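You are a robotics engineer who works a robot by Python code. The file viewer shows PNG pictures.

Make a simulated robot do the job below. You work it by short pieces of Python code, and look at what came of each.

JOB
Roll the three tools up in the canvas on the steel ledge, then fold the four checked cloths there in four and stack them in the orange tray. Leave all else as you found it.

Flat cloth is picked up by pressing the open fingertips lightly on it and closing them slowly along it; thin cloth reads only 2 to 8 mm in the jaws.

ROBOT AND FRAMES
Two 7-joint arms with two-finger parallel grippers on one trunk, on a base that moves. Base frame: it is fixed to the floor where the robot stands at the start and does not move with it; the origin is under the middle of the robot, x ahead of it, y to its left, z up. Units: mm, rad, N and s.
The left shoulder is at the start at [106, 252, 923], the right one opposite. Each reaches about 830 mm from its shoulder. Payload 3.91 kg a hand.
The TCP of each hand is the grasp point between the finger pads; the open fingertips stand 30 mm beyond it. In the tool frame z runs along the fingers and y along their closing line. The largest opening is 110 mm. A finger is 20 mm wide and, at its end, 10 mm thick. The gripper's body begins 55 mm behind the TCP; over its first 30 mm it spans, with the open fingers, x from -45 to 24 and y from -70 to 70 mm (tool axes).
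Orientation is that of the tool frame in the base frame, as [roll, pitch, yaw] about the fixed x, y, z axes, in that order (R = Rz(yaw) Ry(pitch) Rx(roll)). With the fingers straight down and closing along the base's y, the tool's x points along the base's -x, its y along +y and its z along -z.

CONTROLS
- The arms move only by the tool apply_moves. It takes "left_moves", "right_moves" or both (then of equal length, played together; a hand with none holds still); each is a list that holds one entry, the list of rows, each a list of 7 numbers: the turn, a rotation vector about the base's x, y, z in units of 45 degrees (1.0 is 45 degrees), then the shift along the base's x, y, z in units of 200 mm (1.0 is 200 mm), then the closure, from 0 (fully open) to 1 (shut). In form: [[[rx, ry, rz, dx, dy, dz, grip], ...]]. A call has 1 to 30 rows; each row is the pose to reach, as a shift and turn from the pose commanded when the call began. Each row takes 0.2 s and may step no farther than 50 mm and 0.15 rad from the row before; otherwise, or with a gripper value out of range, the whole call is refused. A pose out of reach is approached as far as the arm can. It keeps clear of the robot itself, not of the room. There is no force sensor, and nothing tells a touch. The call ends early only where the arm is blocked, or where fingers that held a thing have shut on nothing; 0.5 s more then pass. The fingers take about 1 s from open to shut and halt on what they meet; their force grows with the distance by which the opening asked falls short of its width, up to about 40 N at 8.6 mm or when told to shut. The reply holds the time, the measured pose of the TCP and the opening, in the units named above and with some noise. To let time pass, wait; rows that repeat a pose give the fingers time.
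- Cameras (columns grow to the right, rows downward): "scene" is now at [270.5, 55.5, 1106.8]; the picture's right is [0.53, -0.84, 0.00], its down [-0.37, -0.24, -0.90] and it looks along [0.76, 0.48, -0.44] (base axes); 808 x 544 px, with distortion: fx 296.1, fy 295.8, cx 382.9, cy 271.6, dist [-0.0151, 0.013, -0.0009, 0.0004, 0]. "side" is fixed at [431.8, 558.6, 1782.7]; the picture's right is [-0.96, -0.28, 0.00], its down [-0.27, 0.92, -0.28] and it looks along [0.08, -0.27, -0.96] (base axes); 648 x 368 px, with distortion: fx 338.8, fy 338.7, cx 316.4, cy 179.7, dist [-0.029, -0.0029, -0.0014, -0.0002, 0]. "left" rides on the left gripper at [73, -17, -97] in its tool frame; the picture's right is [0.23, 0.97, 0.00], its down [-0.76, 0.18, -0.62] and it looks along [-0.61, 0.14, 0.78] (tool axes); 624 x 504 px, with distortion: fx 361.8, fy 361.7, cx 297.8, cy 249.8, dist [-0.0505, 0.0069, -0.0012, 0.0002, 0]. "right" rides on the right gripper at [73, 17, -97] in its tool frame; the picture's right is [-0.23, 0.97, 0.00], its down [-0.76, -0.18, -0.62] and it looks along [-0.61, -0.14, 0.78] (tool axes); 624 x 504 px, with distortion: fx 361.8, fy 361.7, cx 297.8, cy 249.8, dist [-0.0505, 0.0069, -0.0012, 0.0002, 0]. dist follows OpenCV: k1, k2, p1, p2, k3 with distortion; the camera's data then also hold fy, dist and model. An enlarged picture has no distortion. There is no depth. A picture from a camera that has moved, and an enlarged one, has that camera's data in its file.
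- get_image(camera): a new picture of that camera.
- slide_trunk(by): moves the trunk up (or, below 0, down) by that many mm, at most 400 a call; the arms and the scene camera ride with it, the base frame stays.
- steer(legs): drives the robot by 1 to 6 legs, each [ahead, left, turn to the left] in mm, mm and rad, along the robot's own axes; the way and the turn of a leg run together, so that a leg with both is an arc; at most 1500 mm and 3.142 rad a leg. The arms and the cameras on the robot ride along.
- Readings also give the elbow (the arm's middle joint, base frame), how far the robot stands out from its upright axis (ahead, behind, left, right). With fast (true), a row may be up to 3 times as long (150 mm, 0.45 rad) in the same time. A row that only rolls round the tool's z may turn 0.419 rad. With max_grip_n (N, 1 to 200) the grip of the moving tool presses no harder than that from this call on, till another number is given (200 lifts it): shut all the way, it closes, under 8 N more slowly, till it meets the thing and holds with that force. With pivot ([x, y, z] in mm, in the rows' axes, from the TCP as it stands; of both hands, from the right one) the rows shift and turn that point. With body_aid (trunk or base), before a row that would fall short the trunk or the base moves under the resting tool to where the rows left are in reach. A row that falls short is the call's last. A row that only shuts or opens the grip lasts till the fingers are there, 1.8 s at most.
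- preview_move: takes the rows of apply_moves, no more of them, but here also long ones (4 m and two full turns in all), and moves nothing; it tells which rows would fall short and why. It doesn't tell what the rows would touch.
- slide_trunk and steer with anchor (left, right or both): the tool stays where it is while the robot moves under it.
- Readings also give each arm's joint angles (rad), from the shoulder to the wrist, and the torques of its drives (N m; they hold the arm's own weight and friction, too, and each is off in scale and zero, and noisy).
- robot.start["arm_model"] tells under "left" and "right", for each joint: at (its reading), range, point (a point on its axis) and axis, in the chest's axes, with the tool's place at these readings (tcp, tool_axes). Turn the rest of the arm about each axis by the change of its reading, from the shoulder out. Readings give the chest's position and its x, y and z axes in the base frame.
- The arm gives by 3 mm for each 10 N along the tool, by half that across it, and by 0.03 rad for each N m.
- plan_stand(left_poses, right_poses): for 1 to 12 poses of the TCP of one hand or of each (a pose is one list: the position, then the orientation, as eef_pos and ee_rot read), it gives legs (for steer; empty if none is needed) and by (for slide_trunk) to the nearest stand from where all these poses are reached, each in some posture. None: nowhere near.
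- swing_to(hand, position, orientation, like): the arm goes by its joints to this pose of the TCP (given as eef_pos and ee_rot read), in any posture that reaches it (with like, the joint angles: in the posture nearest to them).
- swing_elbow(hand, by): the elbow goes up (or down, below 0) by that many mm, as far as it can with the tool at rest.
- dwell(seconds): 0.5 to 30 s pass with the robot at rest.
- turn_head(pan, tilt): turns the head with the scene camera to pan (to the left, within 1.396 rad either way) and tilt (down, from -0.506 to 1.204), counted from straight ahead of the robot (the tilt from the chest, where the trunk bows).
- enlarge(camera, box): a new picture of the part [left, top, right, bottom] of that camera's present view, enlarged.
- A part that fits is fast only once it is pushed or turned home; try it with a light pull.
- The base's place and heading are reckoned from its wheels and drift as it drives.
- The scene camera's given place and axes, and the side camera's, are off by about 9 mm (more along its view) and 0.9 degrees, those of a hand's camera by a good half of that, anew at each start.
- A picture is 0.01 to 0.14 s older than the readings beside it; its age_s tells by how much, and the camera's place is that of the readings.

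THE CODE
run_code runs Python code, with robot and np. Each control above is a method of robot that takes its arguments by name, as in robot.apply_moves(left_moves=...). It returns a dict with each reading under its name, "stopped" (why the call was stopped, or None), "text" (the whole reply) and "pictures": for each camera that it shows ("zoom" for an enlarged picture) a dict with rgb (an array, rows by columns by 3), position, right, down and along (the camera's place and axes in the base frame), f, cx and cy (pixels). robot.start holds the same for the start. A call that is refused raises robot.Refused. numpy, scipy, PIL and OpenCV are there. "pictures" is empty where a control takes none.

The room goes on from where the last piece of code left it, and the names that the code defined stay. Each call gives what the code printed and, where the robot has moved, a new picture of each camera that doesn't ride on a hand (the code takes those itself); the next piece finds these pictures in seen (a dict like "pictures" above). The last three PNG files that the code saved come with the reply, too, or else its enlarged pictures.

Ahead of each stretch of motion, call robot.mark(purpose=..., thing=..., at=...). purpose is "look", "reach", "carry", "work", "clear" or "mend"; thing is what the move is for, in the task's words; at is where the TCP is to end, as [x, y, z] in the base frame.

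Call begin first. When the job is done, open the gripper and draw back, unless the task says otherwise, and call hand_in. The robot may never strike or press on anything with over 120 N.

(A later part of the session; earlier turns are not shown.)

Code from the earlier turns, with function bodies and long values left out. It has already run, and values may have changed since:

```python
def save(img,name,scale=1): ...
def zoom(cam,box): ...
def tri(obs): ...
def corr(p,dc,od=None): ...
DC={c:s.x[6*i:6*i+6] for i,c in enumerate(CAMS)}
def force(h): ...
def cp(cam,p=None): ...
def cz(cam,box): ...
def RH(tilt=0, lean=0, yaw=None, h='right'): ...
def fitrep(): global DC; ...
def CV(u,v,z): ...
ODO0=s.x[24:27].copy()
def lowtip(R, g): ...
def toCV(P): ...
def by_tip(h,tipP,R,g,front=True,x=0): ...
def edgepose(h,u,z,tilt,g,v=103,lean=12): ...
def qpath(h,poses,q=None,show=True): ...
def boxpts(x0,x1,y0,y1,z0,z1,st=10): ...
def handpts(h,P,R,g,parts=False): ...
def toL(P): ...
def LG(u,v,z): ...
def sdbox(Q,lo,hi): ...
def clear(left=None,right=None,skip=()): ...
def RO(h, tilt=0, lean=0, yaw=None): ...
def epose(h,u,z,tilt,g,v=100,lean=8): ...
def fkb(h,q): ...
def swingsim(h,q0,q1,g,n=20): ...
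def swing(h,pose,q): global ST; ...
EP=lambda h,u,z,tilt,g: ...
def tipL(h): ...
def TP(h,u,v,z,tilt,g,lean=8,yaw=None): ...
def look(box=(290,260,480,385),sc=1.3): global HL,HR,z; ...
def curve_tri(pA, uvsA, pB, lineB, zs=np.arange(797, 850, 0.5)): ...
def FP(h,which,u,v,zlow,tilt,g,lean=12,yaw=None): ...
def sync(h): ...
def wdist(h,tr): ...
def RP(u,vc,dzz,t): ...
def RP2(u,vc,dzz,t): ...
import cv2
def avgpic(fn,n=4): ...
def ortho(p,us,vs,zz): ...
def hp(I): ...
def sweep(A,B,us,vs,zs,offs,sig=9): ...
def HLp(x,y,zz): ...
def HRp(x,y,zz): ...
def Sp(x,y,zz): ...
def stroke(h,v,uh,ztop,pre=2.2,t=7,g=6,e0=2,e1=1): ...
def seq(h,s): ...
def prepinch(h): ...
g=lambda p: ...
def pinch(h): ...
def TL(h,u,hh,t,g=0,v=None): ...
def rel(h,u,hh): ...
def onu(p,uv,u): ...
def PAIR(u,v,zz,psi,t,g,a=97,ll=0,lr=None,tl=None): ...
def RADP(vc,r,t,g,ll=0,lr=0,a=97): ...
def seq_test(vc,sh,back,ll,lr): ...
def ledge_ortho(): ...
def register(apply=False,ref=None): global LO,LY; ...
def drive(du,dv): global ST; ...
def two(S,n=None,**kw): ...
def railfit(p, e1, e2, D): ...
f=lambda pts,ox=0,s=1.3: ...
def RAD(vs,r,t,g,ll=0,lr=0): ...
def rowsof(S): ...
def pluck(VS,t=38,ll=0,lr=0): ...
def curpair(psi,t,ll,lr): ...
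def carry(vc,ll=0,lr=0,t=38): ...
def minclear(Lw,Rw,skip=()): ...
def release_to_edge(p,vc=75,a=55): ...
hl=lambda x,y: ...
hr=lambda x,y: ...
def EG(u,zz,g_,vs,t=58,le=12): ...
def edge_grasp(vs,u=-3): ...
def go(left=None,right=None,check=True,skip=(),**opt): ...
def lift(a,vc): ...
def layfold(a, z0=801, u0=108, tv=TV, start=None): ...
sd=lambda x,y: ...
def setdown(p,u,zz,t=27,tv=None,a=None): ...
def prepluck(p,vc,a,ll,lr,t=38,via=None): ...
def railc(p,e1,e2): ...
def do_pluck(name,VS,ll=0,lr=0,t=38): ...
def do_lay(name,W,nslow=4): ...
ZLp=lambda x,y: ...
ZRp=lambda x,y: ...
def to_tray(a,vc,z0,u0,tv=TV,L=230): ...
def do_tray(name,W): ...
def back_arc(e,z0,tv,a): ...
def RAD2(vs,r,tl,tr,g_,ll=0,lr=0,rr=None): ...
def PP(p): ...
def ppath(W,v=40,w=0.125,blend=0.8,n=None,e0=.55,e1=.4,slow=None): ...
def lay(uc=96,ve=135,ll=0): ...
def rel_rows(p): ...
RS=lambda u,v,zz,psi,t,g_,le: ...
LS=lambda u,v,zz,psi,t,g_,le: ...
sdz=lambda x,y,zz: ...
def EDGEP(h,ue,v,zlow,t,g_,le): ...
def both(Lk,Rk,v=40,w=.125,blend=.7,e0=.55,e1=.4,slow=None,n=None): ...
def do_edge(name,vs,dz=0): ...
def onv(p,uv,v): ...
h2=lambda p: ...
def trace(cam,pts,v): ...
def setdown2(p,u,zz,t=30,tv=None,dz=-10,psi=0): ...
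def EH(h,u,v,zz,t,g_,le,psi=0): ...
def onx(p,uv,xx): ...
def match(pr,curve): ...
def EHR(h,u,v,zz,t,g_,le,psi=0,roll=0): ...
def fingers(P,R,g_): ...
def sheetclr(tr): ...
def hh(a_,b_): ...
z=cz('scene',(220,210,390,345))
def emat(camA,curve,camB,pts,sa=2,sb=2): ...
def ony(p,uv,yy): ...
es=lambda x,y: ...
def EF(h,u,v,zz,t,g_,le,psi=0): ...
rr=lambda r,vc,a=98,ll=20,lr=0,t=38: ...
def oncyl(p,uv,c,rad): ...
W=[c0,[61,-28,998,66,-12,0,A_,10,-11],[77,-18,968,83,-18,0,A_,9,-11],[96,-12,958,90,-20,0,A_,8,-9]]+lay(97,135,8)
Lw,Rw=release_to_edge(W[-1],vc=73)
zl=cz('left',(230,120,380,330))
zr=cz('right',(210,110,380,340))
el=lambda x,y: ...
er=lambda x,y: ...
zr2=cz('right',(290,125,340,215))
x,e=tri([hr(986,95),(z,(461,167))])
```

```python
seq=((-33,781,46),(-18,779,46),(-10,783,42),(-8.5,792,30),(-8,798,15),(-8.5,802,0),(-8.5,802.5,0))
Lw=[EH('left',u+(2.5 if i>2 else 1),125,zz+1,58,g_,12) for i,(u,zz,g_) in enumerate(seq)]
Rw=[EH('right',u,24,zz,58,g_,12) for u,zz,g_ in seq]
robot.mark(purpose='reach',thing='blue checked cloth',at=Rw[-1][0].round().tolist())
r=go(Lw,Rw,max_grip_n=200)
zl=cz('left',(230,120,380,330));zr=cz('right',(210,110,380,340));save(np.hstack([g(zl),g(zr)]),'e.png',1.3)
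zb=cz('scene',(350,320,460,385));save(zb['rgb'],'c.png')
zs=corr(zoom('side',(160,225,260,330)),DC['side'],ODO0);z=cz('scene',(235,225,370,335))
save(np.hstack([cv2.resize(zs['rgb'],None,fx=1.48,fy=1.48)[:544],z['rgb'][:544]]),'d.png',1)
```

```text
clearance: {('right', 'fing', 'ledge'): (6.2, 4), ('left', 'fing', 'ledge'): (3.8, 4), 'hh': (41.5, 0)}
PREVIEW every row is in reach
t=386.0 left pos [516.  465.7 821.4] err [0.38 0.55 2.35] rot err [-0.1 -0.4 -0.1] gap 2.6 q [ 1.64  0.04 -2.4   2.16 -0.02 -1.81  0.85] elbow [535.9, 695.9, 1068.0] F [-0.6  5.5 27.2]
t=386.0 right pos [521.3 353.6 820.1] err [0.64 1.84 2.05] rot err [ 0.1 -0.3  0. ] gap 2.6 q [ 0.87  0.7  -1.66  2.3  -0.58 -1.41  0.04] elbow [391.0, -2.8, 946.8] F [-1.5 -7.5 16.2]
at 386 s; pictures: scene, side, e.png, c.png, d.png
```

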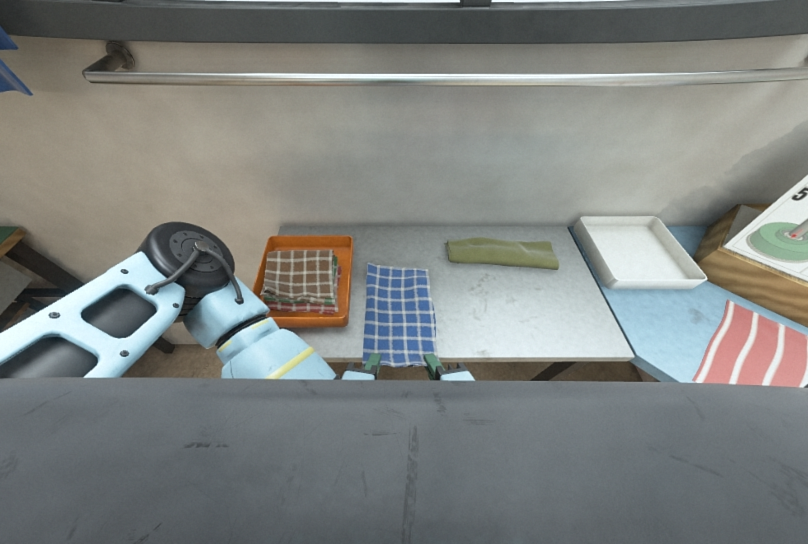

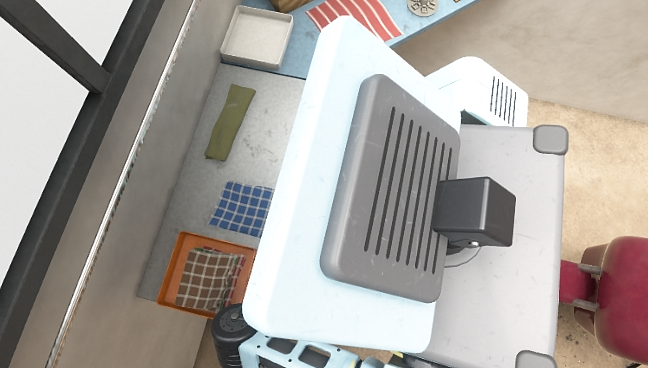

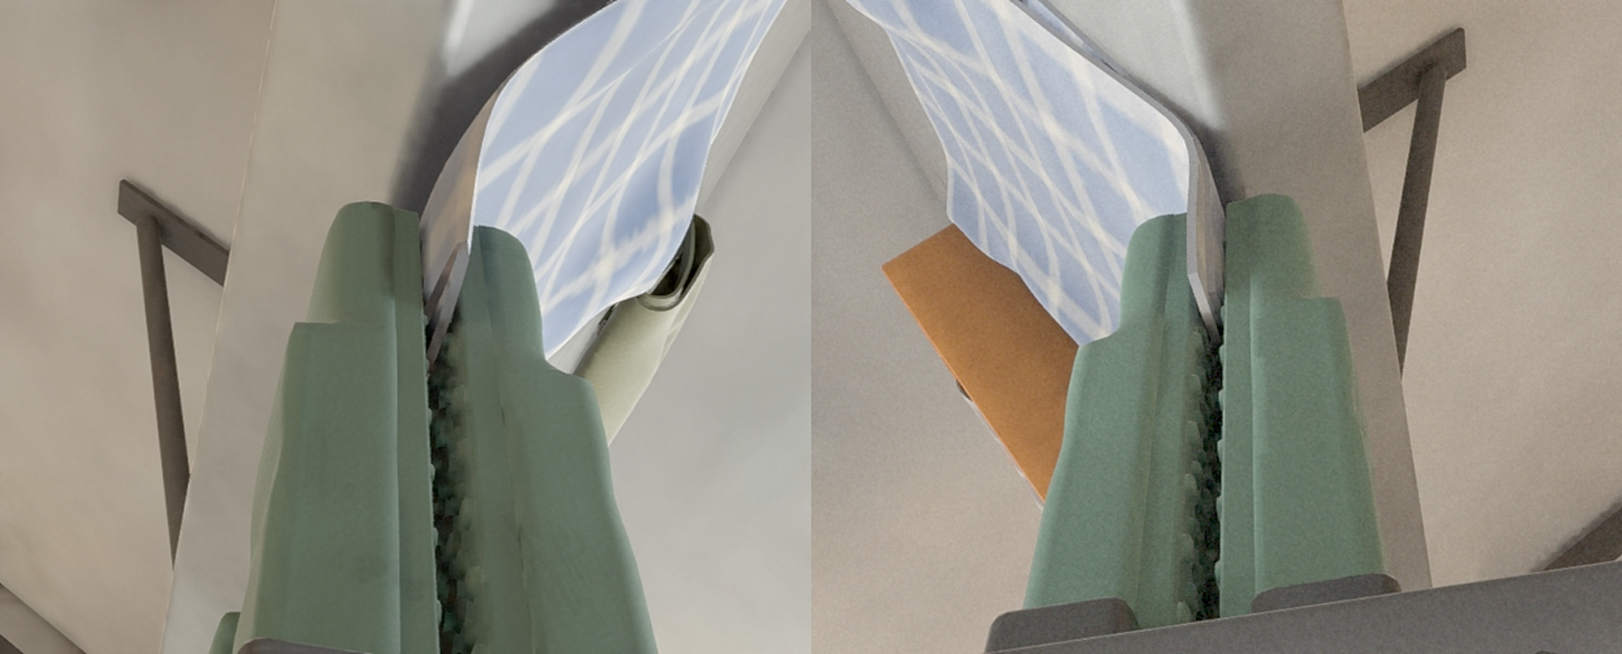

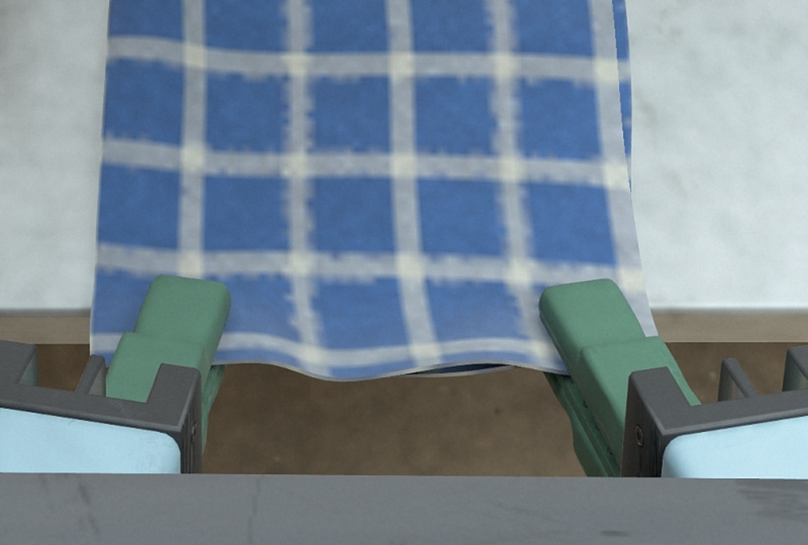

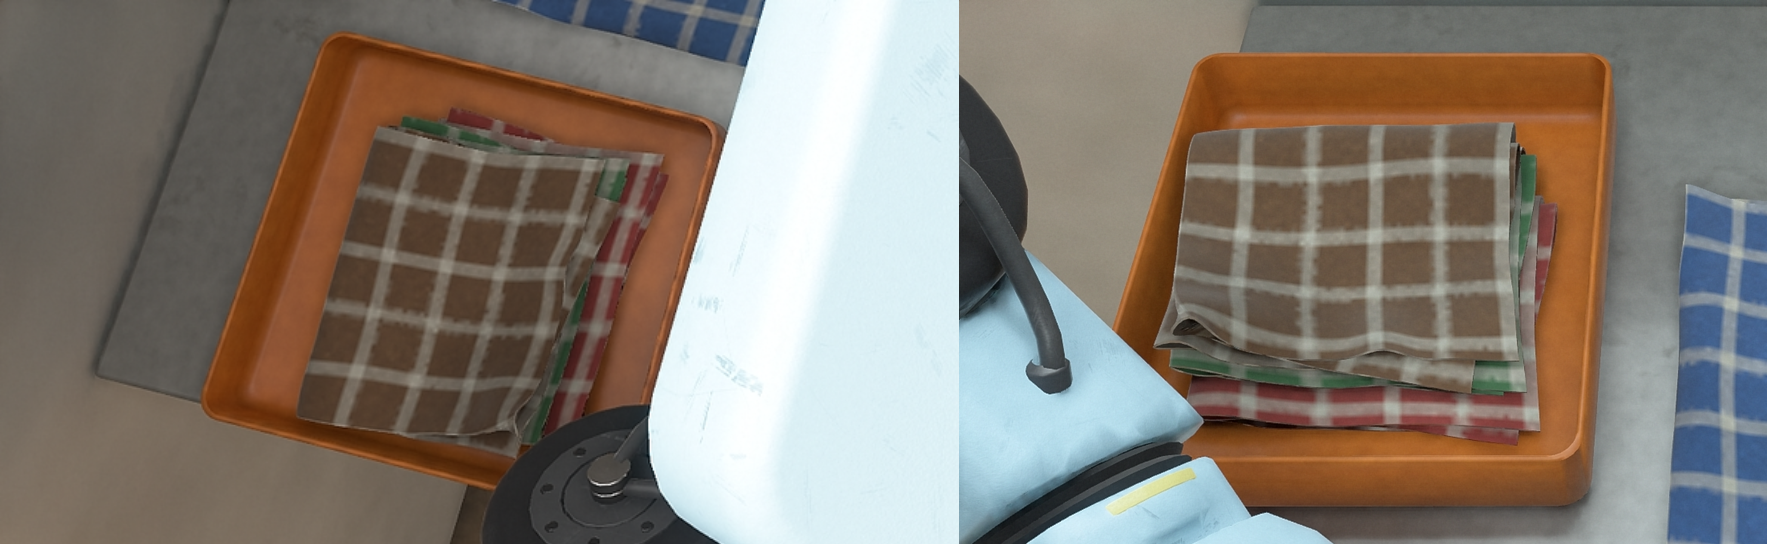

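```python
for nm,a_,b_ in (('far R',(376,126),(1513,123)),('far L',(298,415),(1190,137)),('s5 R',(398,198),(1441,167)),('s5 L',(360,372),(1243,173)),('s6 R',(458,210),(1441,232)),('s6 L',(418,383),(1240,233)),('s7 R',(513,218),(1441,290)),('s7 L',(468,390),(1236,283)),('near R',(600,158),(1519,360)),('near L',(518,430),(1174,332)),('red NR',(662,154),(1540,431))):
    x,e=tri([(zs,(a_[0]/1.48,a_[1]/1.48)),(z,(b_[0]-959,b_[1]))]);print(nm,toL(x)[0].round(0),np.round(e,1))
```

```text
far R [246. 227. 829.] [0.2 0.2]
far L [236. 375. 833.] [1.4 1.4]
s5 R [225. 260. 822.] [0.4 0.4]
s5 L [212. 347. 834.] [0.2 0.2]
s6 R [196. 259. 809.] [0.9 0.9]
s6 L [185. 346. 824.] [1. 1.]
s7 R [168. 257. 802.] [0.9 0.9]
s7 L [160. 344. 820.] [1.2 1.2]
near R [130. 216. 803.] [0. 0.]
near L [123. 355. 839.] [0.3 0.3]
red NR [100. 206. 793.] [0.5 0.5]
at 386 s; pictures: none, as the robot has not moved
```

```python
a=51;tv=284
c0=curpair(-1.4,58,12,12);print(np.round(c0,1))
X=lambda u,v,zz,psi,t,dz=0:[u,v,zz,psi,t,0,a,12,12,0,dz]
W=[c0,X(16,78,858,-1,42,1),X(68,89,962,0,29,2),X(92,104,1088,0,25,2),X(86,205,1100,0,25,2),X(79,tv,1094,0,25,2),X(78,tv,1078,0,25,2),X(77,tv,1061,0,25,0),X(96,tv,1044,-1,26,-4),X(146,tv-1,1021,-3,28,-10),X(185,tv-2,1000,-5,29,-15),X(204,tv-2,989,-6,30,-17)]
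Lw,Rw=ppath(W,v=38,slow=[1,1,1,1,1.2,2.6,2.4,1.8,1.45,1.35,1.35],blend=.65);print(len(Lw),wdist('left',Lw),wdist('right',Rw))
print([toL(b_[0]+30*b_[1][:,2])[0].round(0).tolist() for b_ in Rw[-14:]])
if minclear(Lw,Rw)>4:
    robot.mark(purpose='carry',thing='blue checked cloth',at=Rw[-1][0].round().tolist())
    r=go(Lw,Rw,check=False)
look((220,210,390,345))
zb=cz('scene',(255,240,355,320));save(g(zb),'e.png',1.2)
```

```text
[ -7.3  74.5 803.   -1.4  58.    0.   50.5  12.   12. ]
24 [341. 322. 312. 310. 315. 326. 333. 341. 353. 356. 342. 331. 322. 315.
 311. 306. 303. 308. 323. 343. 364. 387. 405. 414.] [304. 284. 275. 276. 286. 302. 314. 327. 344. 362. 378. 397. 416. 433.
 447. 448. 445. 448. 457. 470. 484. 500. 513. 519.]
[[89.0, 102.0, 1095.0], [87.0, 139.0, 1099.0], [84.0, 172.0, 1100.0], [82.0, 202.0, 1097.0], [79.0, 227.0, 1093.0], [78.0, 233.0, 1081.0], [78.0, 233.0, 1066.0], [87.0, 233.0, 1051.0], [105.0, 233.0, 1037.0], [127.0, 232.0, 1025.0], [149.0, 232.0, 1012.0], [172.0, 231.0, 998.0], [190.0, 231.0, 986.0], [199.0, 231.0, 980.0]]
clearance: {('right', 'fing', 'ledge'): (12.3, 0), ('left', 'fing', 'ledge'): (10.7, 0), 'hh': (41.7, 0)}
PREVIEW every row is in reach
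t=391.4 left pos [ 726.6  689.7 1021.3] err [-0.9   0.76 -1.61] rot err [-0.1  0.2 -0.2] gap 2.6 q [ 2.1   0.97 -1.78  1.93  1.34 -0.97 -0.67] elbow [421.9, 953.9, 1214.3] F [ 3.9  3.2 22.9]
t=391.4 right pos [ 722.9  577.  1006.7] err [-0.22  2.45  0.79] rot err [0.2 0.1 0.4] gap 2.6 q [ 1.79 -0.02 -1.45  1.45  0.9  -1.43 -0.08] elbow [578.8, 235.9, 1141.0] F [ 5.  -2.4 32.9]
at 392 s; pictures: scene, side, a.png, b.png, e.png
```

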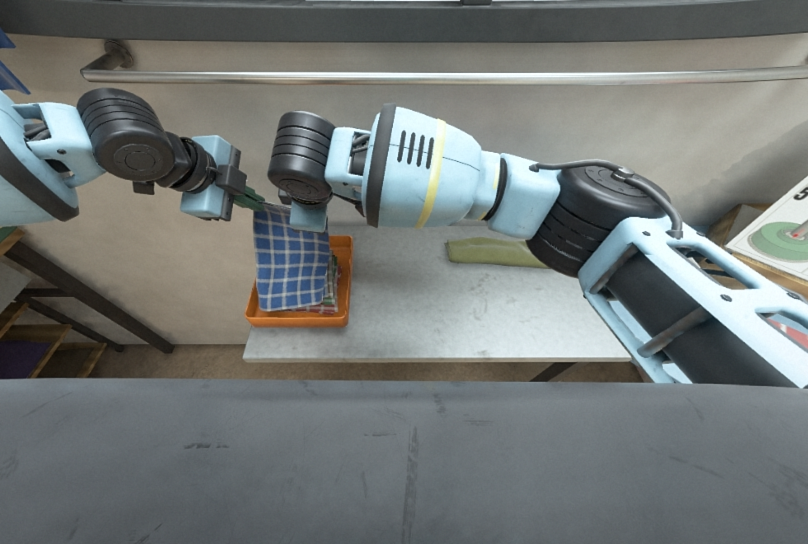

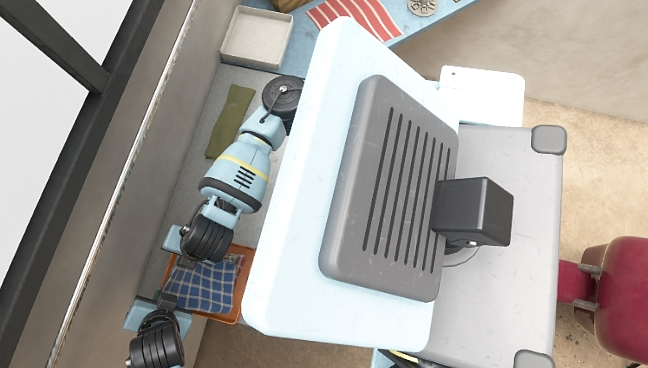

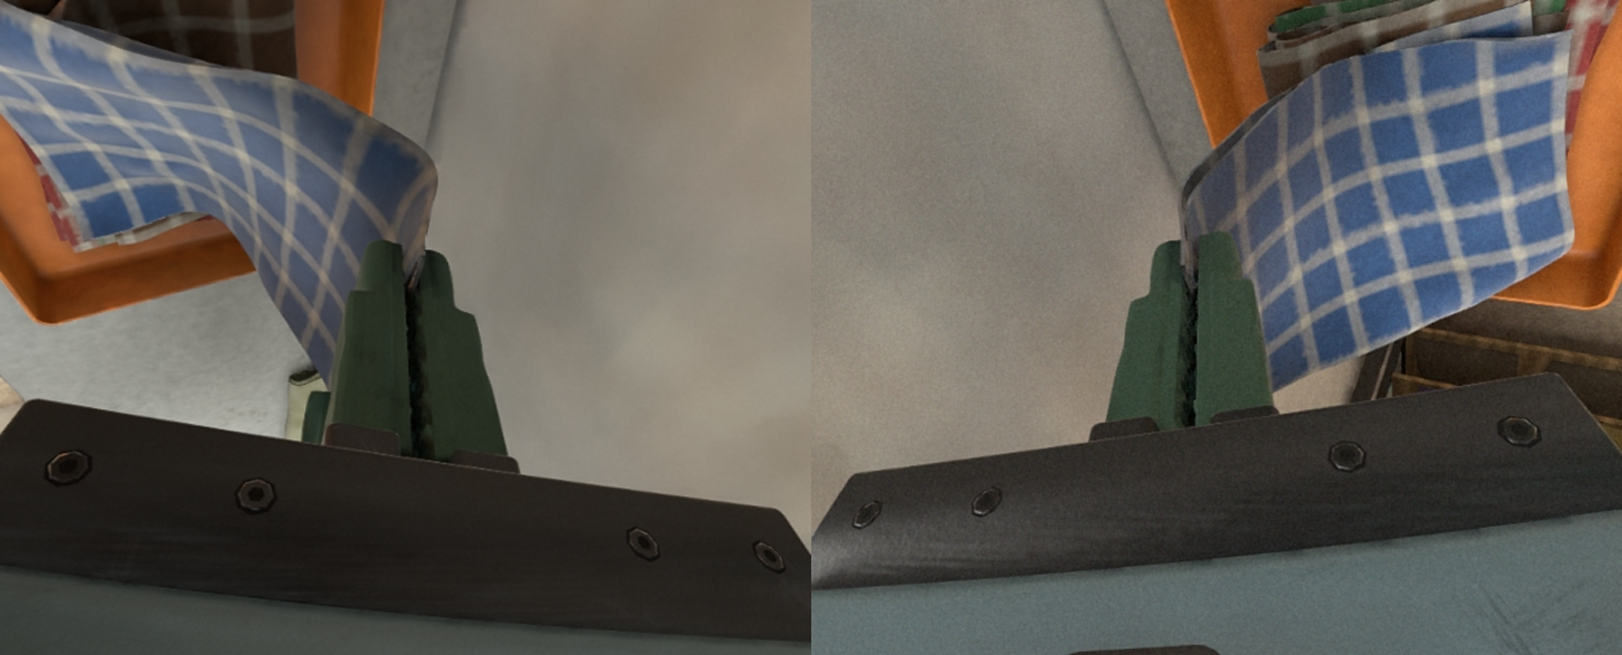

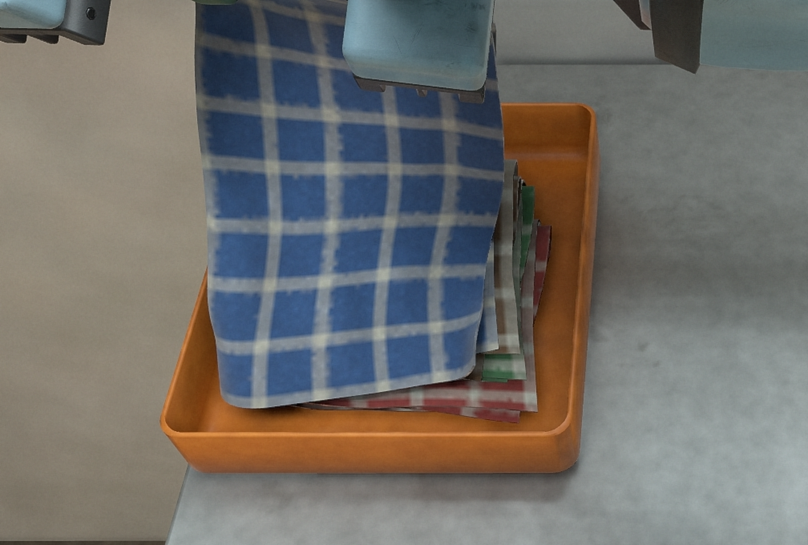

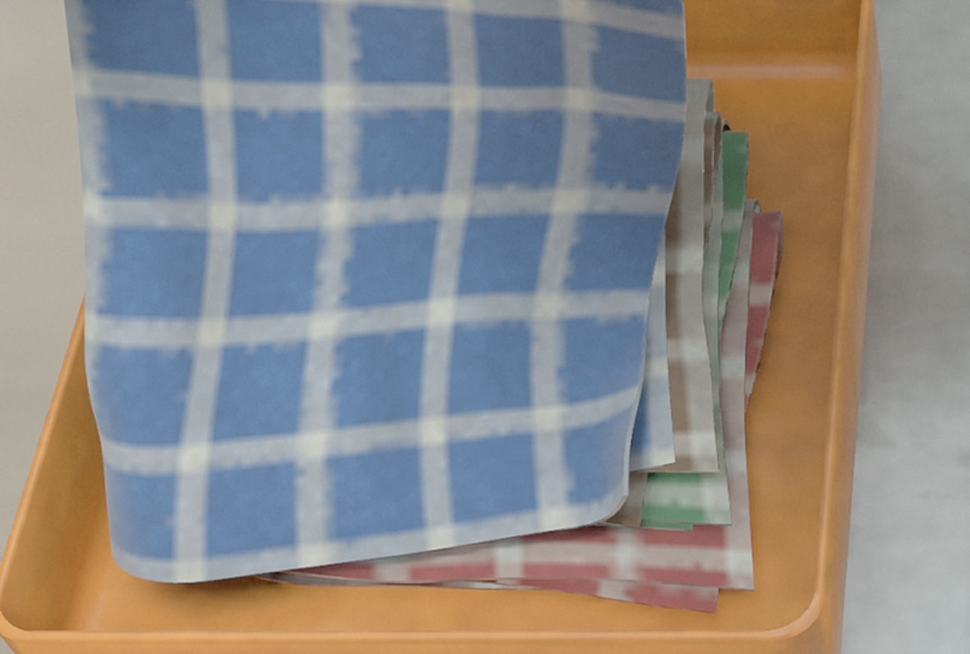

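```python
zl=cz('left',(0,0,260,210));save(g(zl),'c.png',2)
zr=cz('right',(380,0,624,250));save(g(zr),'d.png',2)
zs=corr(zoom('side',(170,230,260,330)),DC['side'],ODO0);save(zs['rgb'],'e.png',1.6)
for nm,a_,b_,c_ in (('R inner',(80,238),(1570,33),(474,371)),('R outer',(117,242),(1531,2),(498,348)),('L',None,(1573,250),(222,398))):
    o=([hl(*a_)] if a_ else [])+([hr(*b_)] if b_ else [])+([(z,c_)] if c_ else [])
    x,e=tri(o);print(nm,toL(x)[0].round(1),np.round(e,1))
```

```text
R inner [104.7 234.1 833.6] [1.7 3.6 2.5]
R outer [120.4 223.  830.5] [1.5 2.5 2.6]
L [ 85.6 354.4 830. ] [4.1 4.1]
at 392 s; pictures: c.png, d.png, e.png
```

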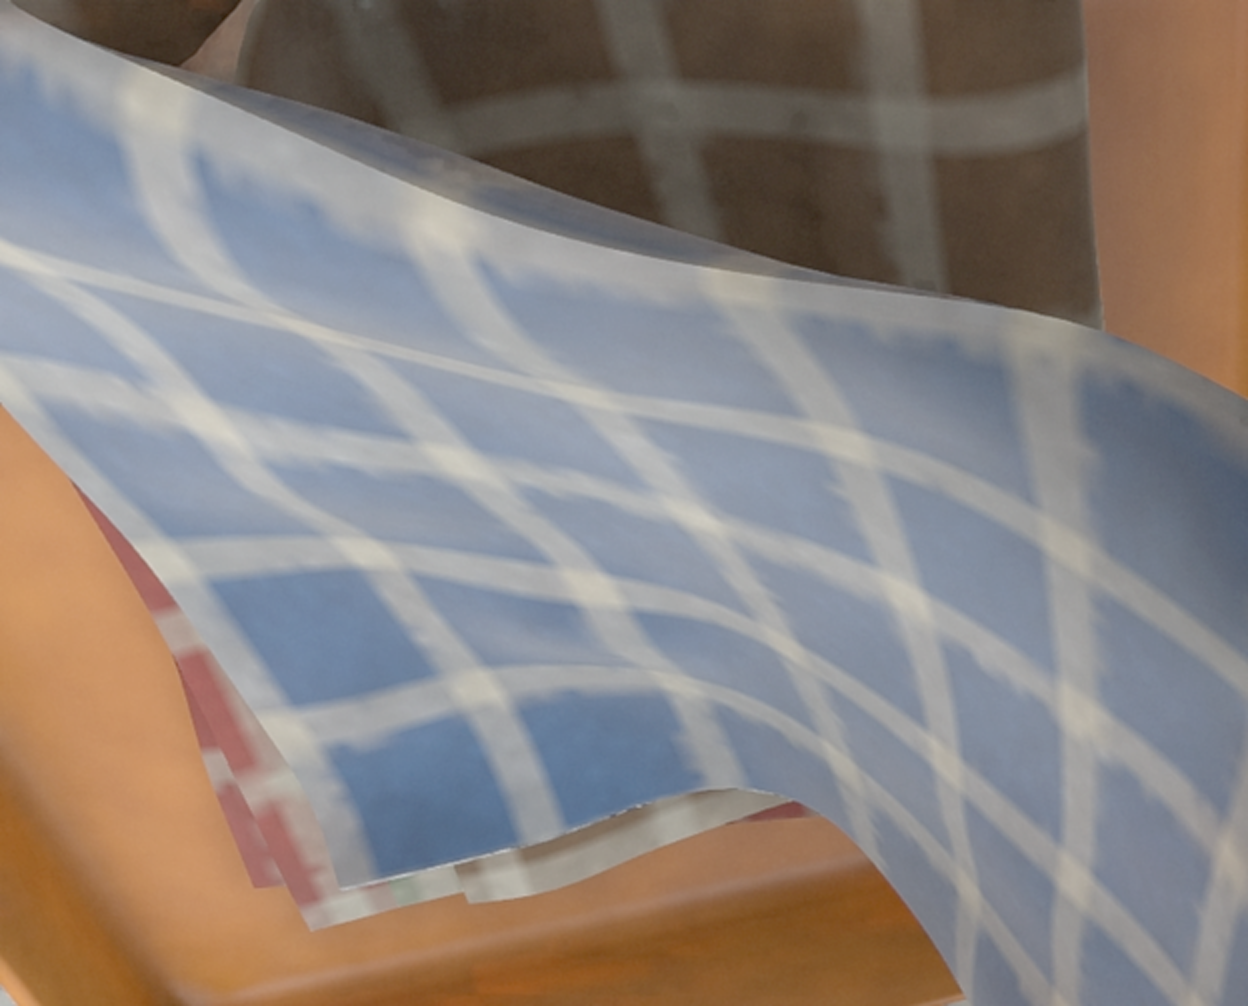

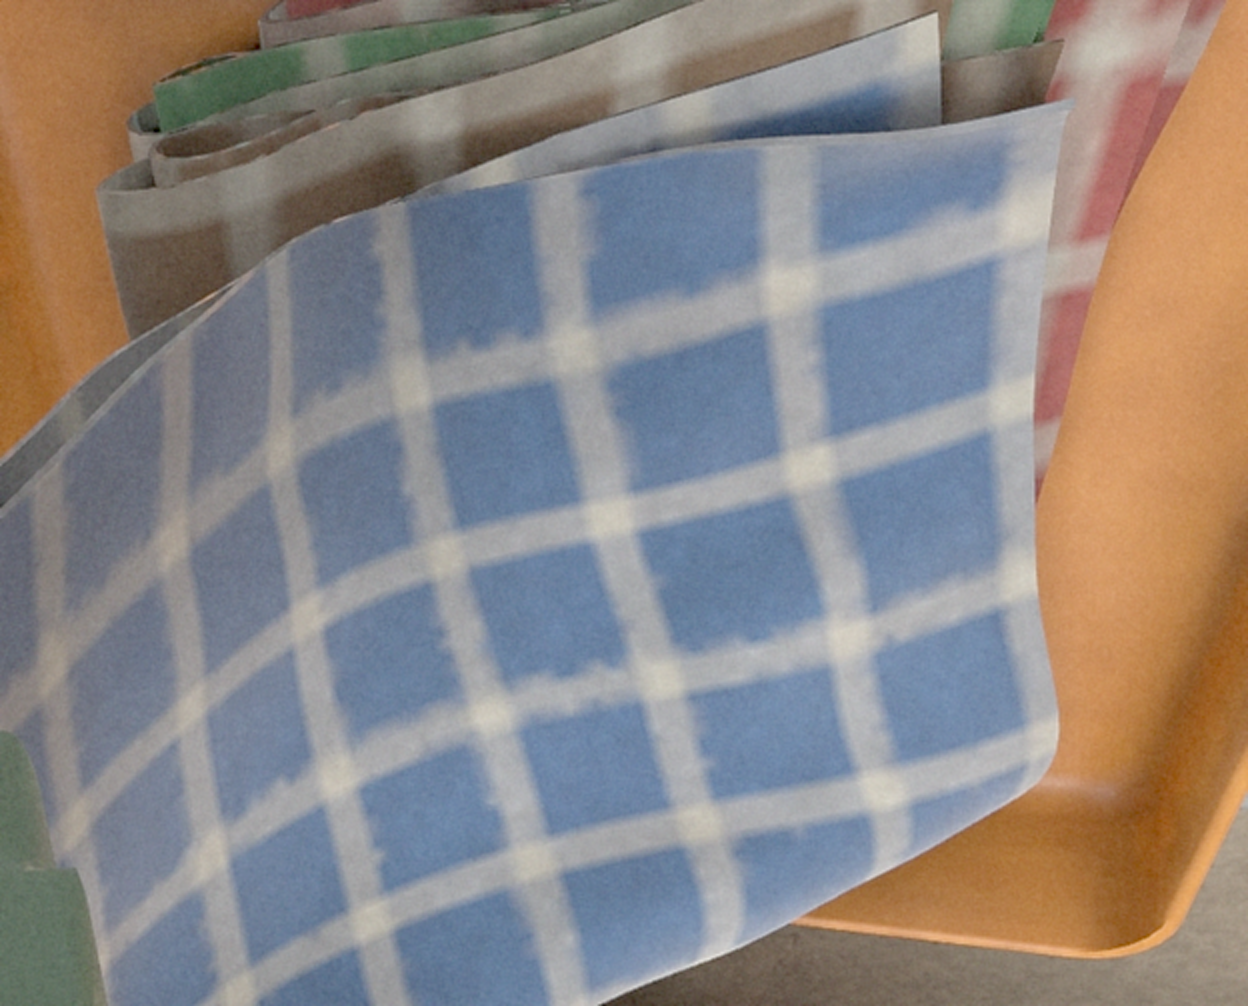

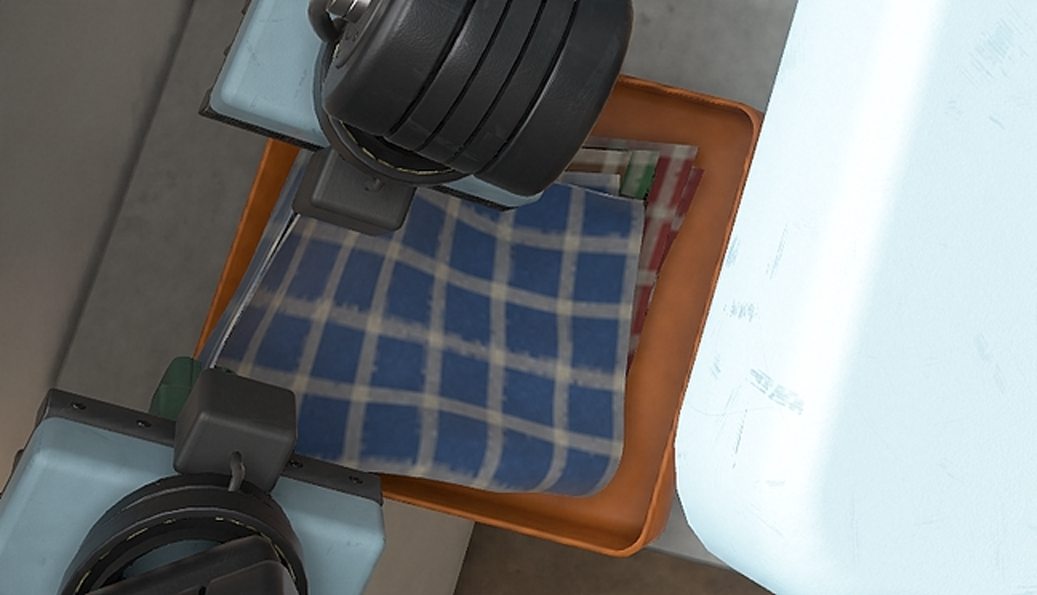

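```python
p0=W[-1]
W=[p0,X(221,279,987,-12,30,-17),X(243,278,970,-9,32,-17)]
Lw,Rw=ppath(W,v=20,blend=.6);print(len(Lw))
if minclear(Lw,Rw)>8:
    robot.mark(purpose='carry',thing='blue checked cloth',at=Rw[-1][0].round().tolist())
    r=go(Lw,Rw,check=False)
look((220,210,390,345))
zs=corr(zoom('side',(170,230,260,330)),DC['side'],ODO0);save(zs['rgb'],'e.png',1.6)
```

```text
4
clearance: {'hh': (44.8, 3)}
PREVIEW every row is in reach
t=393.1 left pos [ 768.1  689.1 1001.7] err [-0.74  0.91 -1.69] rot err [-0.3  0.2 -0. ] gap 2.6 q [ 2.03  0.89 -1.77  1.77  1.36 -0.88 -0.81] elbow [442.8, 937.9, 1201.9] F [ 4.7  3.7 23.2]
t=393.1 right pos [758.8 577.  987.4] err [0.31 2.81 1.01] rot err [0.  0.1 0.1] gap 2.6 q [ 1.77 -0.06 -1.47  1.3   0.84 -1.37 -0.1 ] elbow [576.0, 248.9, 1132.9] F [10.6  4.1 29.7]
at 393 s; pictures: scene, side, a.png, b.png, e.png
```

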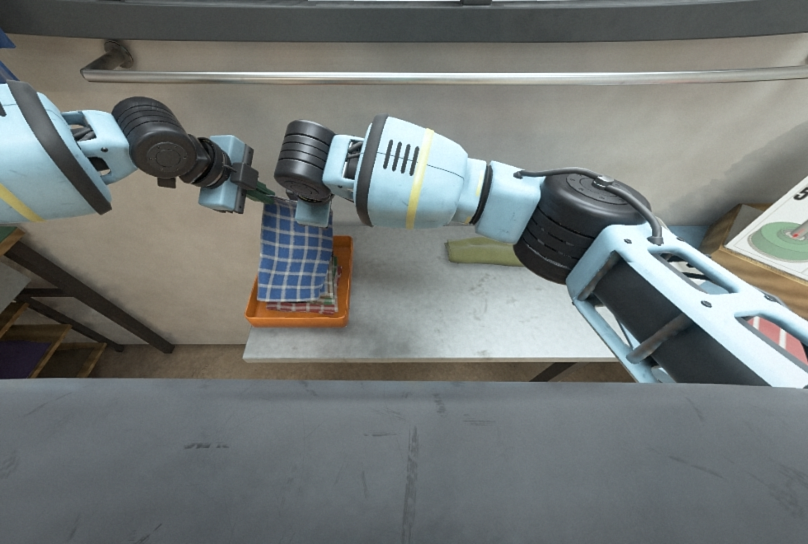

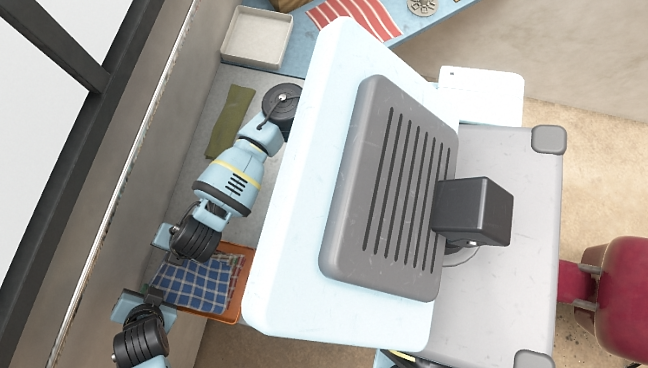

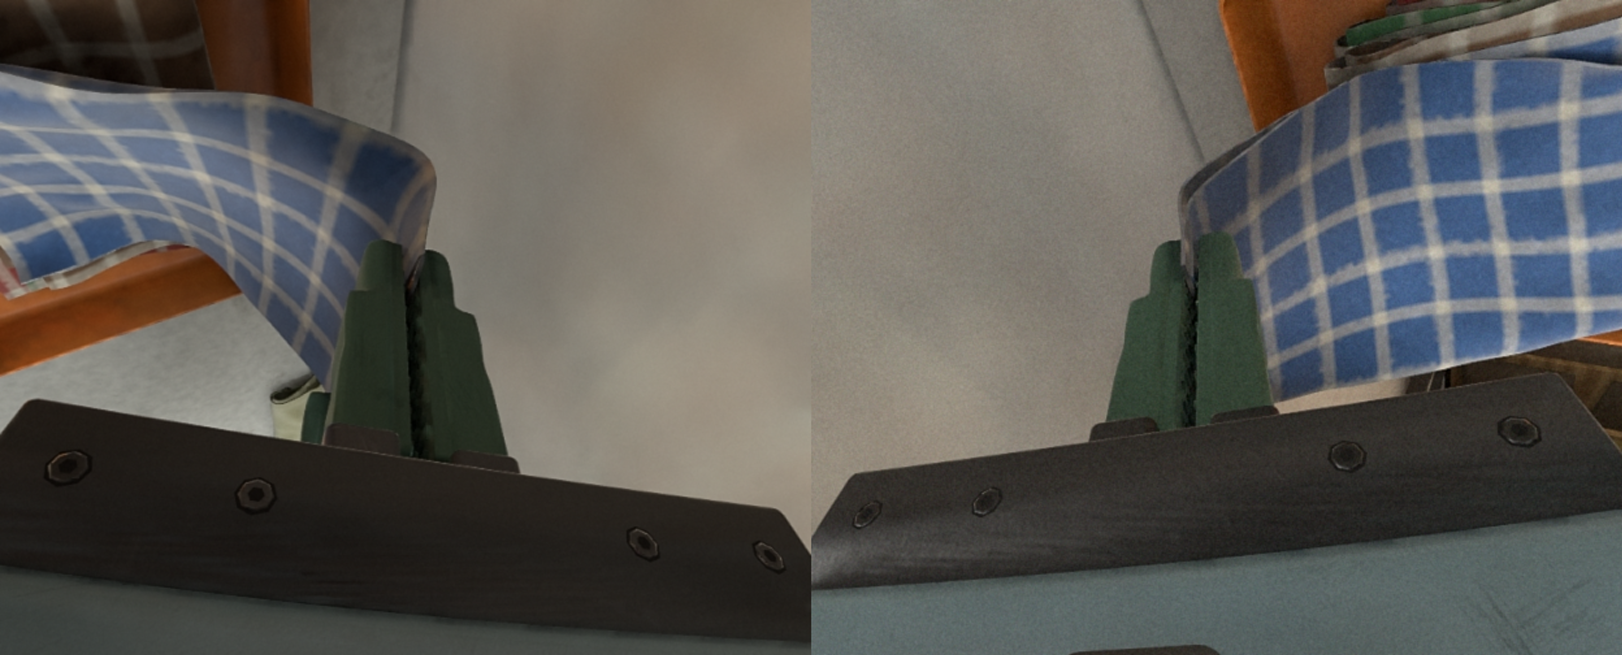

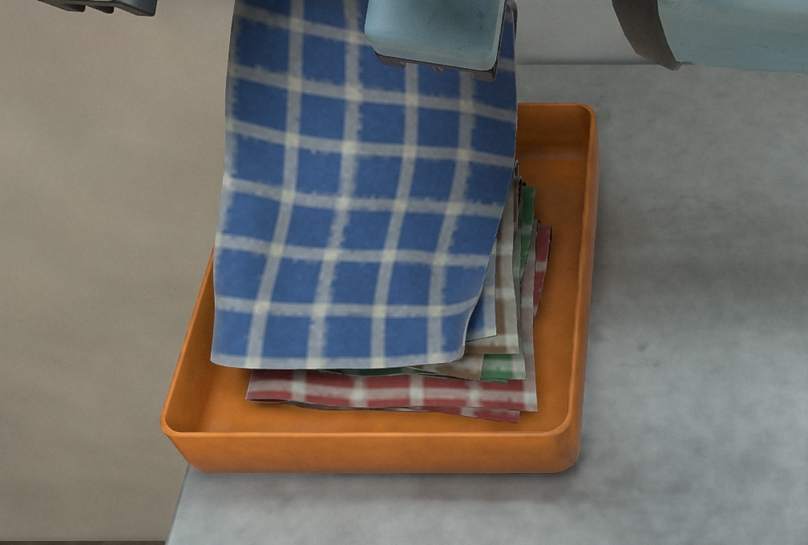

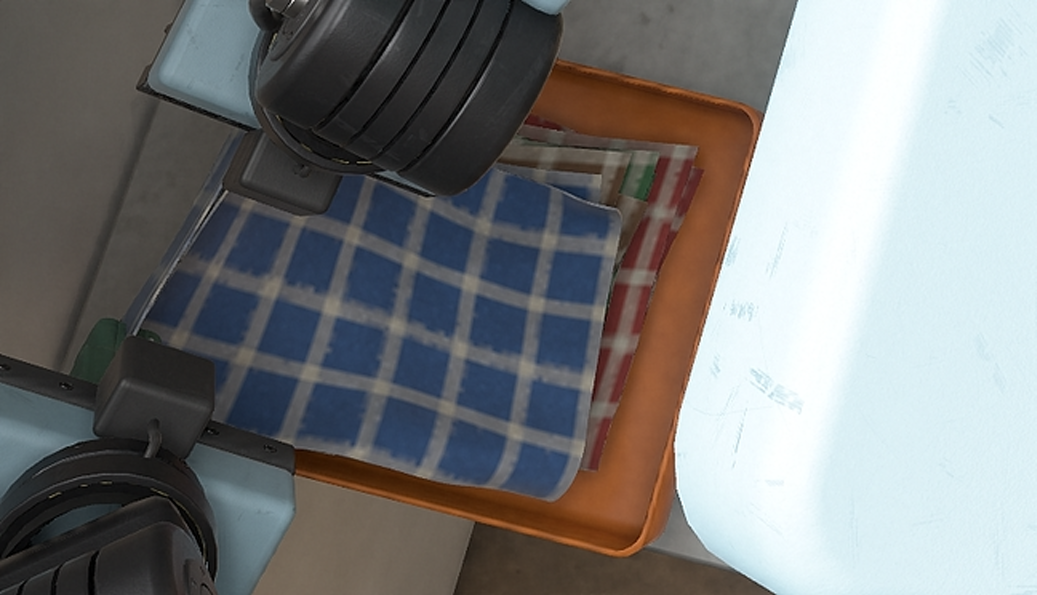

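```python
p0=W[-1]
W=[p0,X(272,280,944,-7,35,-17),X(294,281,919,-5,39,-17),X(303,281,905,-4,41,-17)]
Lw,Rw=ppath(W,v=26,blend=.6);print(len(Lw),wdist('right',Rw))
if minclear(Lw,Rw)>8:
    robot.mark(purpose='work',thing='blue checked cloth',at=Rw[-1][0].round().tolist())
    r=go(Lw,Rw,check=False)
look((220,210,390,345))
zs=corr(zoom('side',(160,230,250,330)),DC['side'],ODO0);save(zs['rgb'],'e.png',1.6)
```

```text
5 [551. 562. 573. 582. 586.]
clearance: {'hh': (44.4, 4)}
PREVIEW every row is in reach
t=394.8 left pos [818.8 694.7 934.6] err [-0.96  0.64 -1.05] rot err [ 0.1  0.4 -0.2] gap 2.6 q [ 1.87  0.8  -1.8   1.6   1.03 -0.66 -0.61] elbow [464.0, 917.0, 1163.0] F [ 2.4  4.7 23.9]
t=394.8 right pos [818.6 582.2 919.6] err [-0.78  2.61  0.95] rot err [ 0.2  0.1 -0. ] gap 2.6 q [ 1.67 -0.12 -1.56  1.03  0.67 -1.05 -0.22] elbow [562.9, 266.8, 1098.9] F [ 7.9  1.3 30.3]
at 395 s; pictures: scene, side, a.png, b.png, e.png
```

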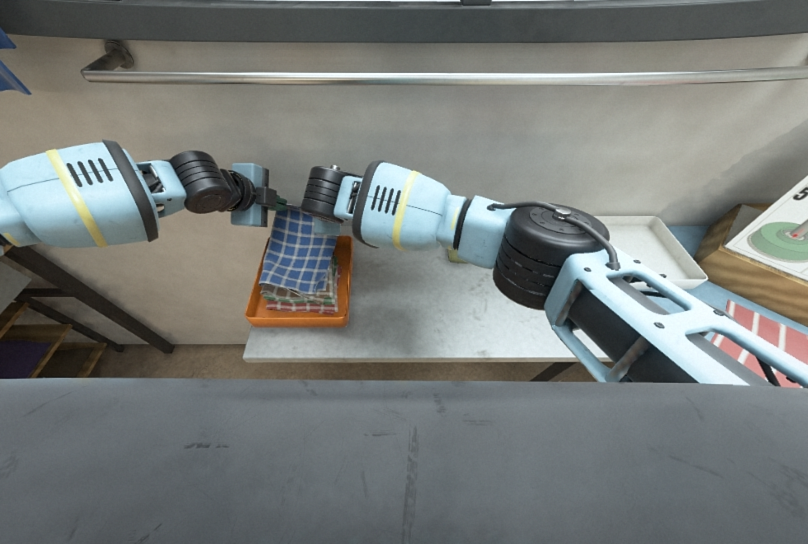

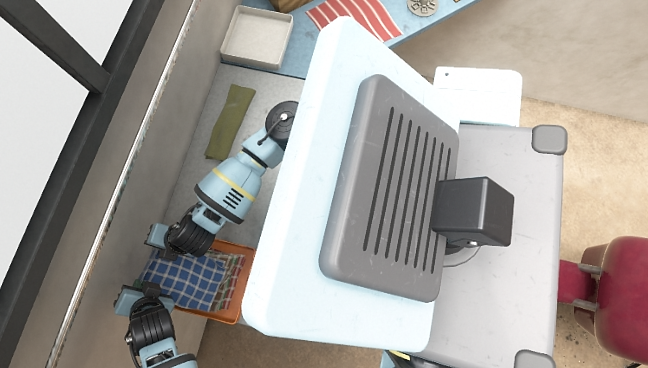

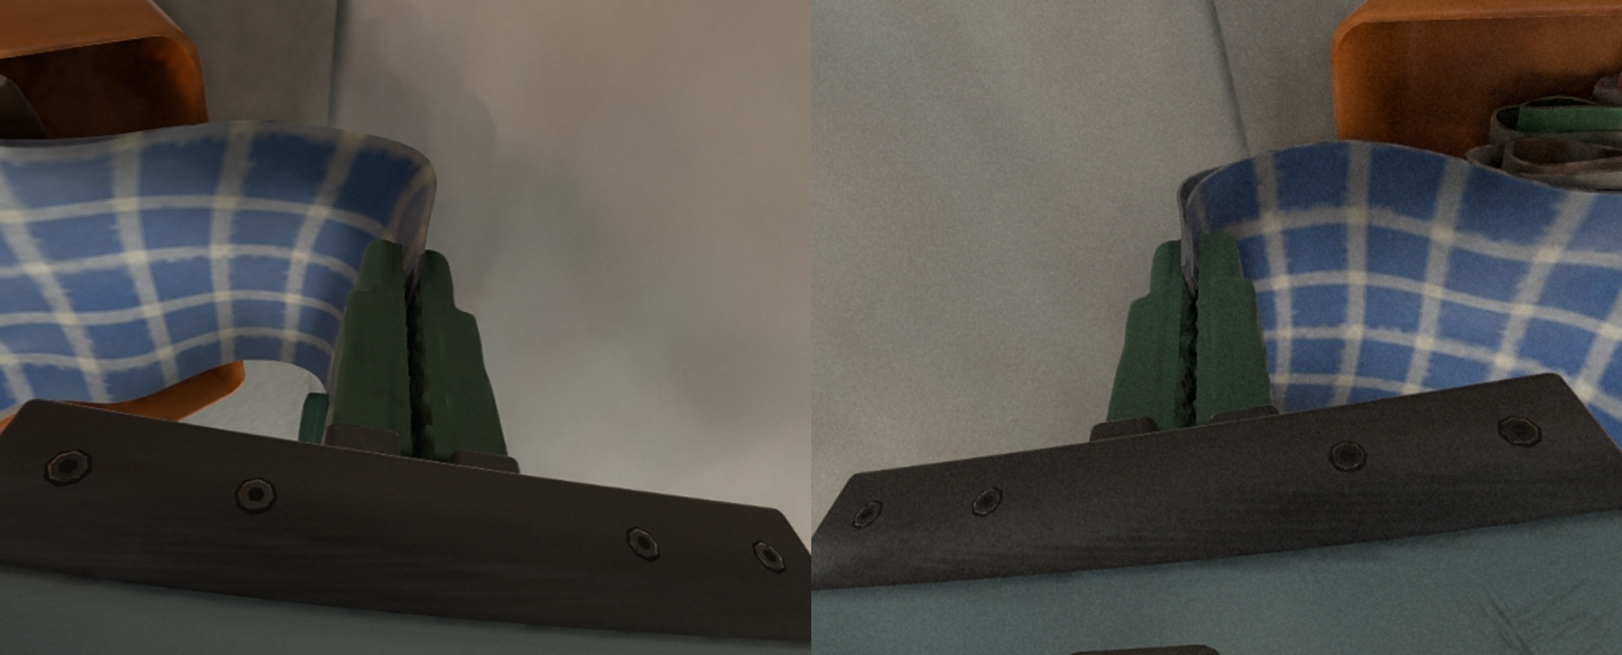

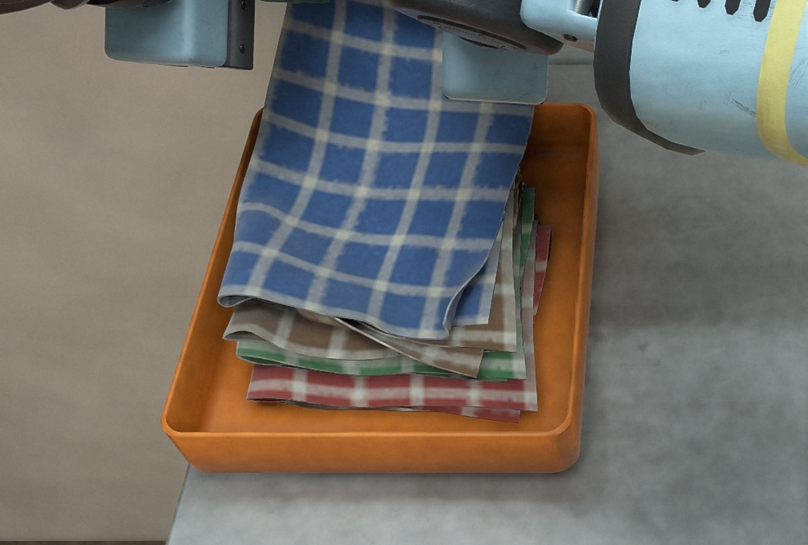

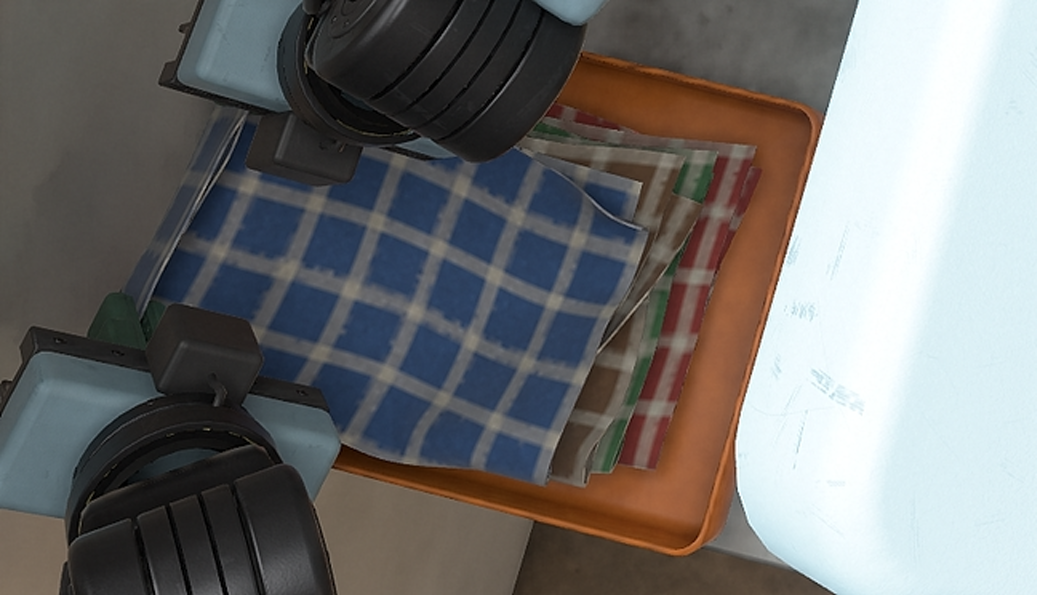

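```python
import inspect
look((220,210,390,345))
print(W[-1])
```

```text
[303, 281, 905, -4, 41, 0, 51, 12, 12, 0, -17]
at 395 s; pictures: a.png, b.png
```

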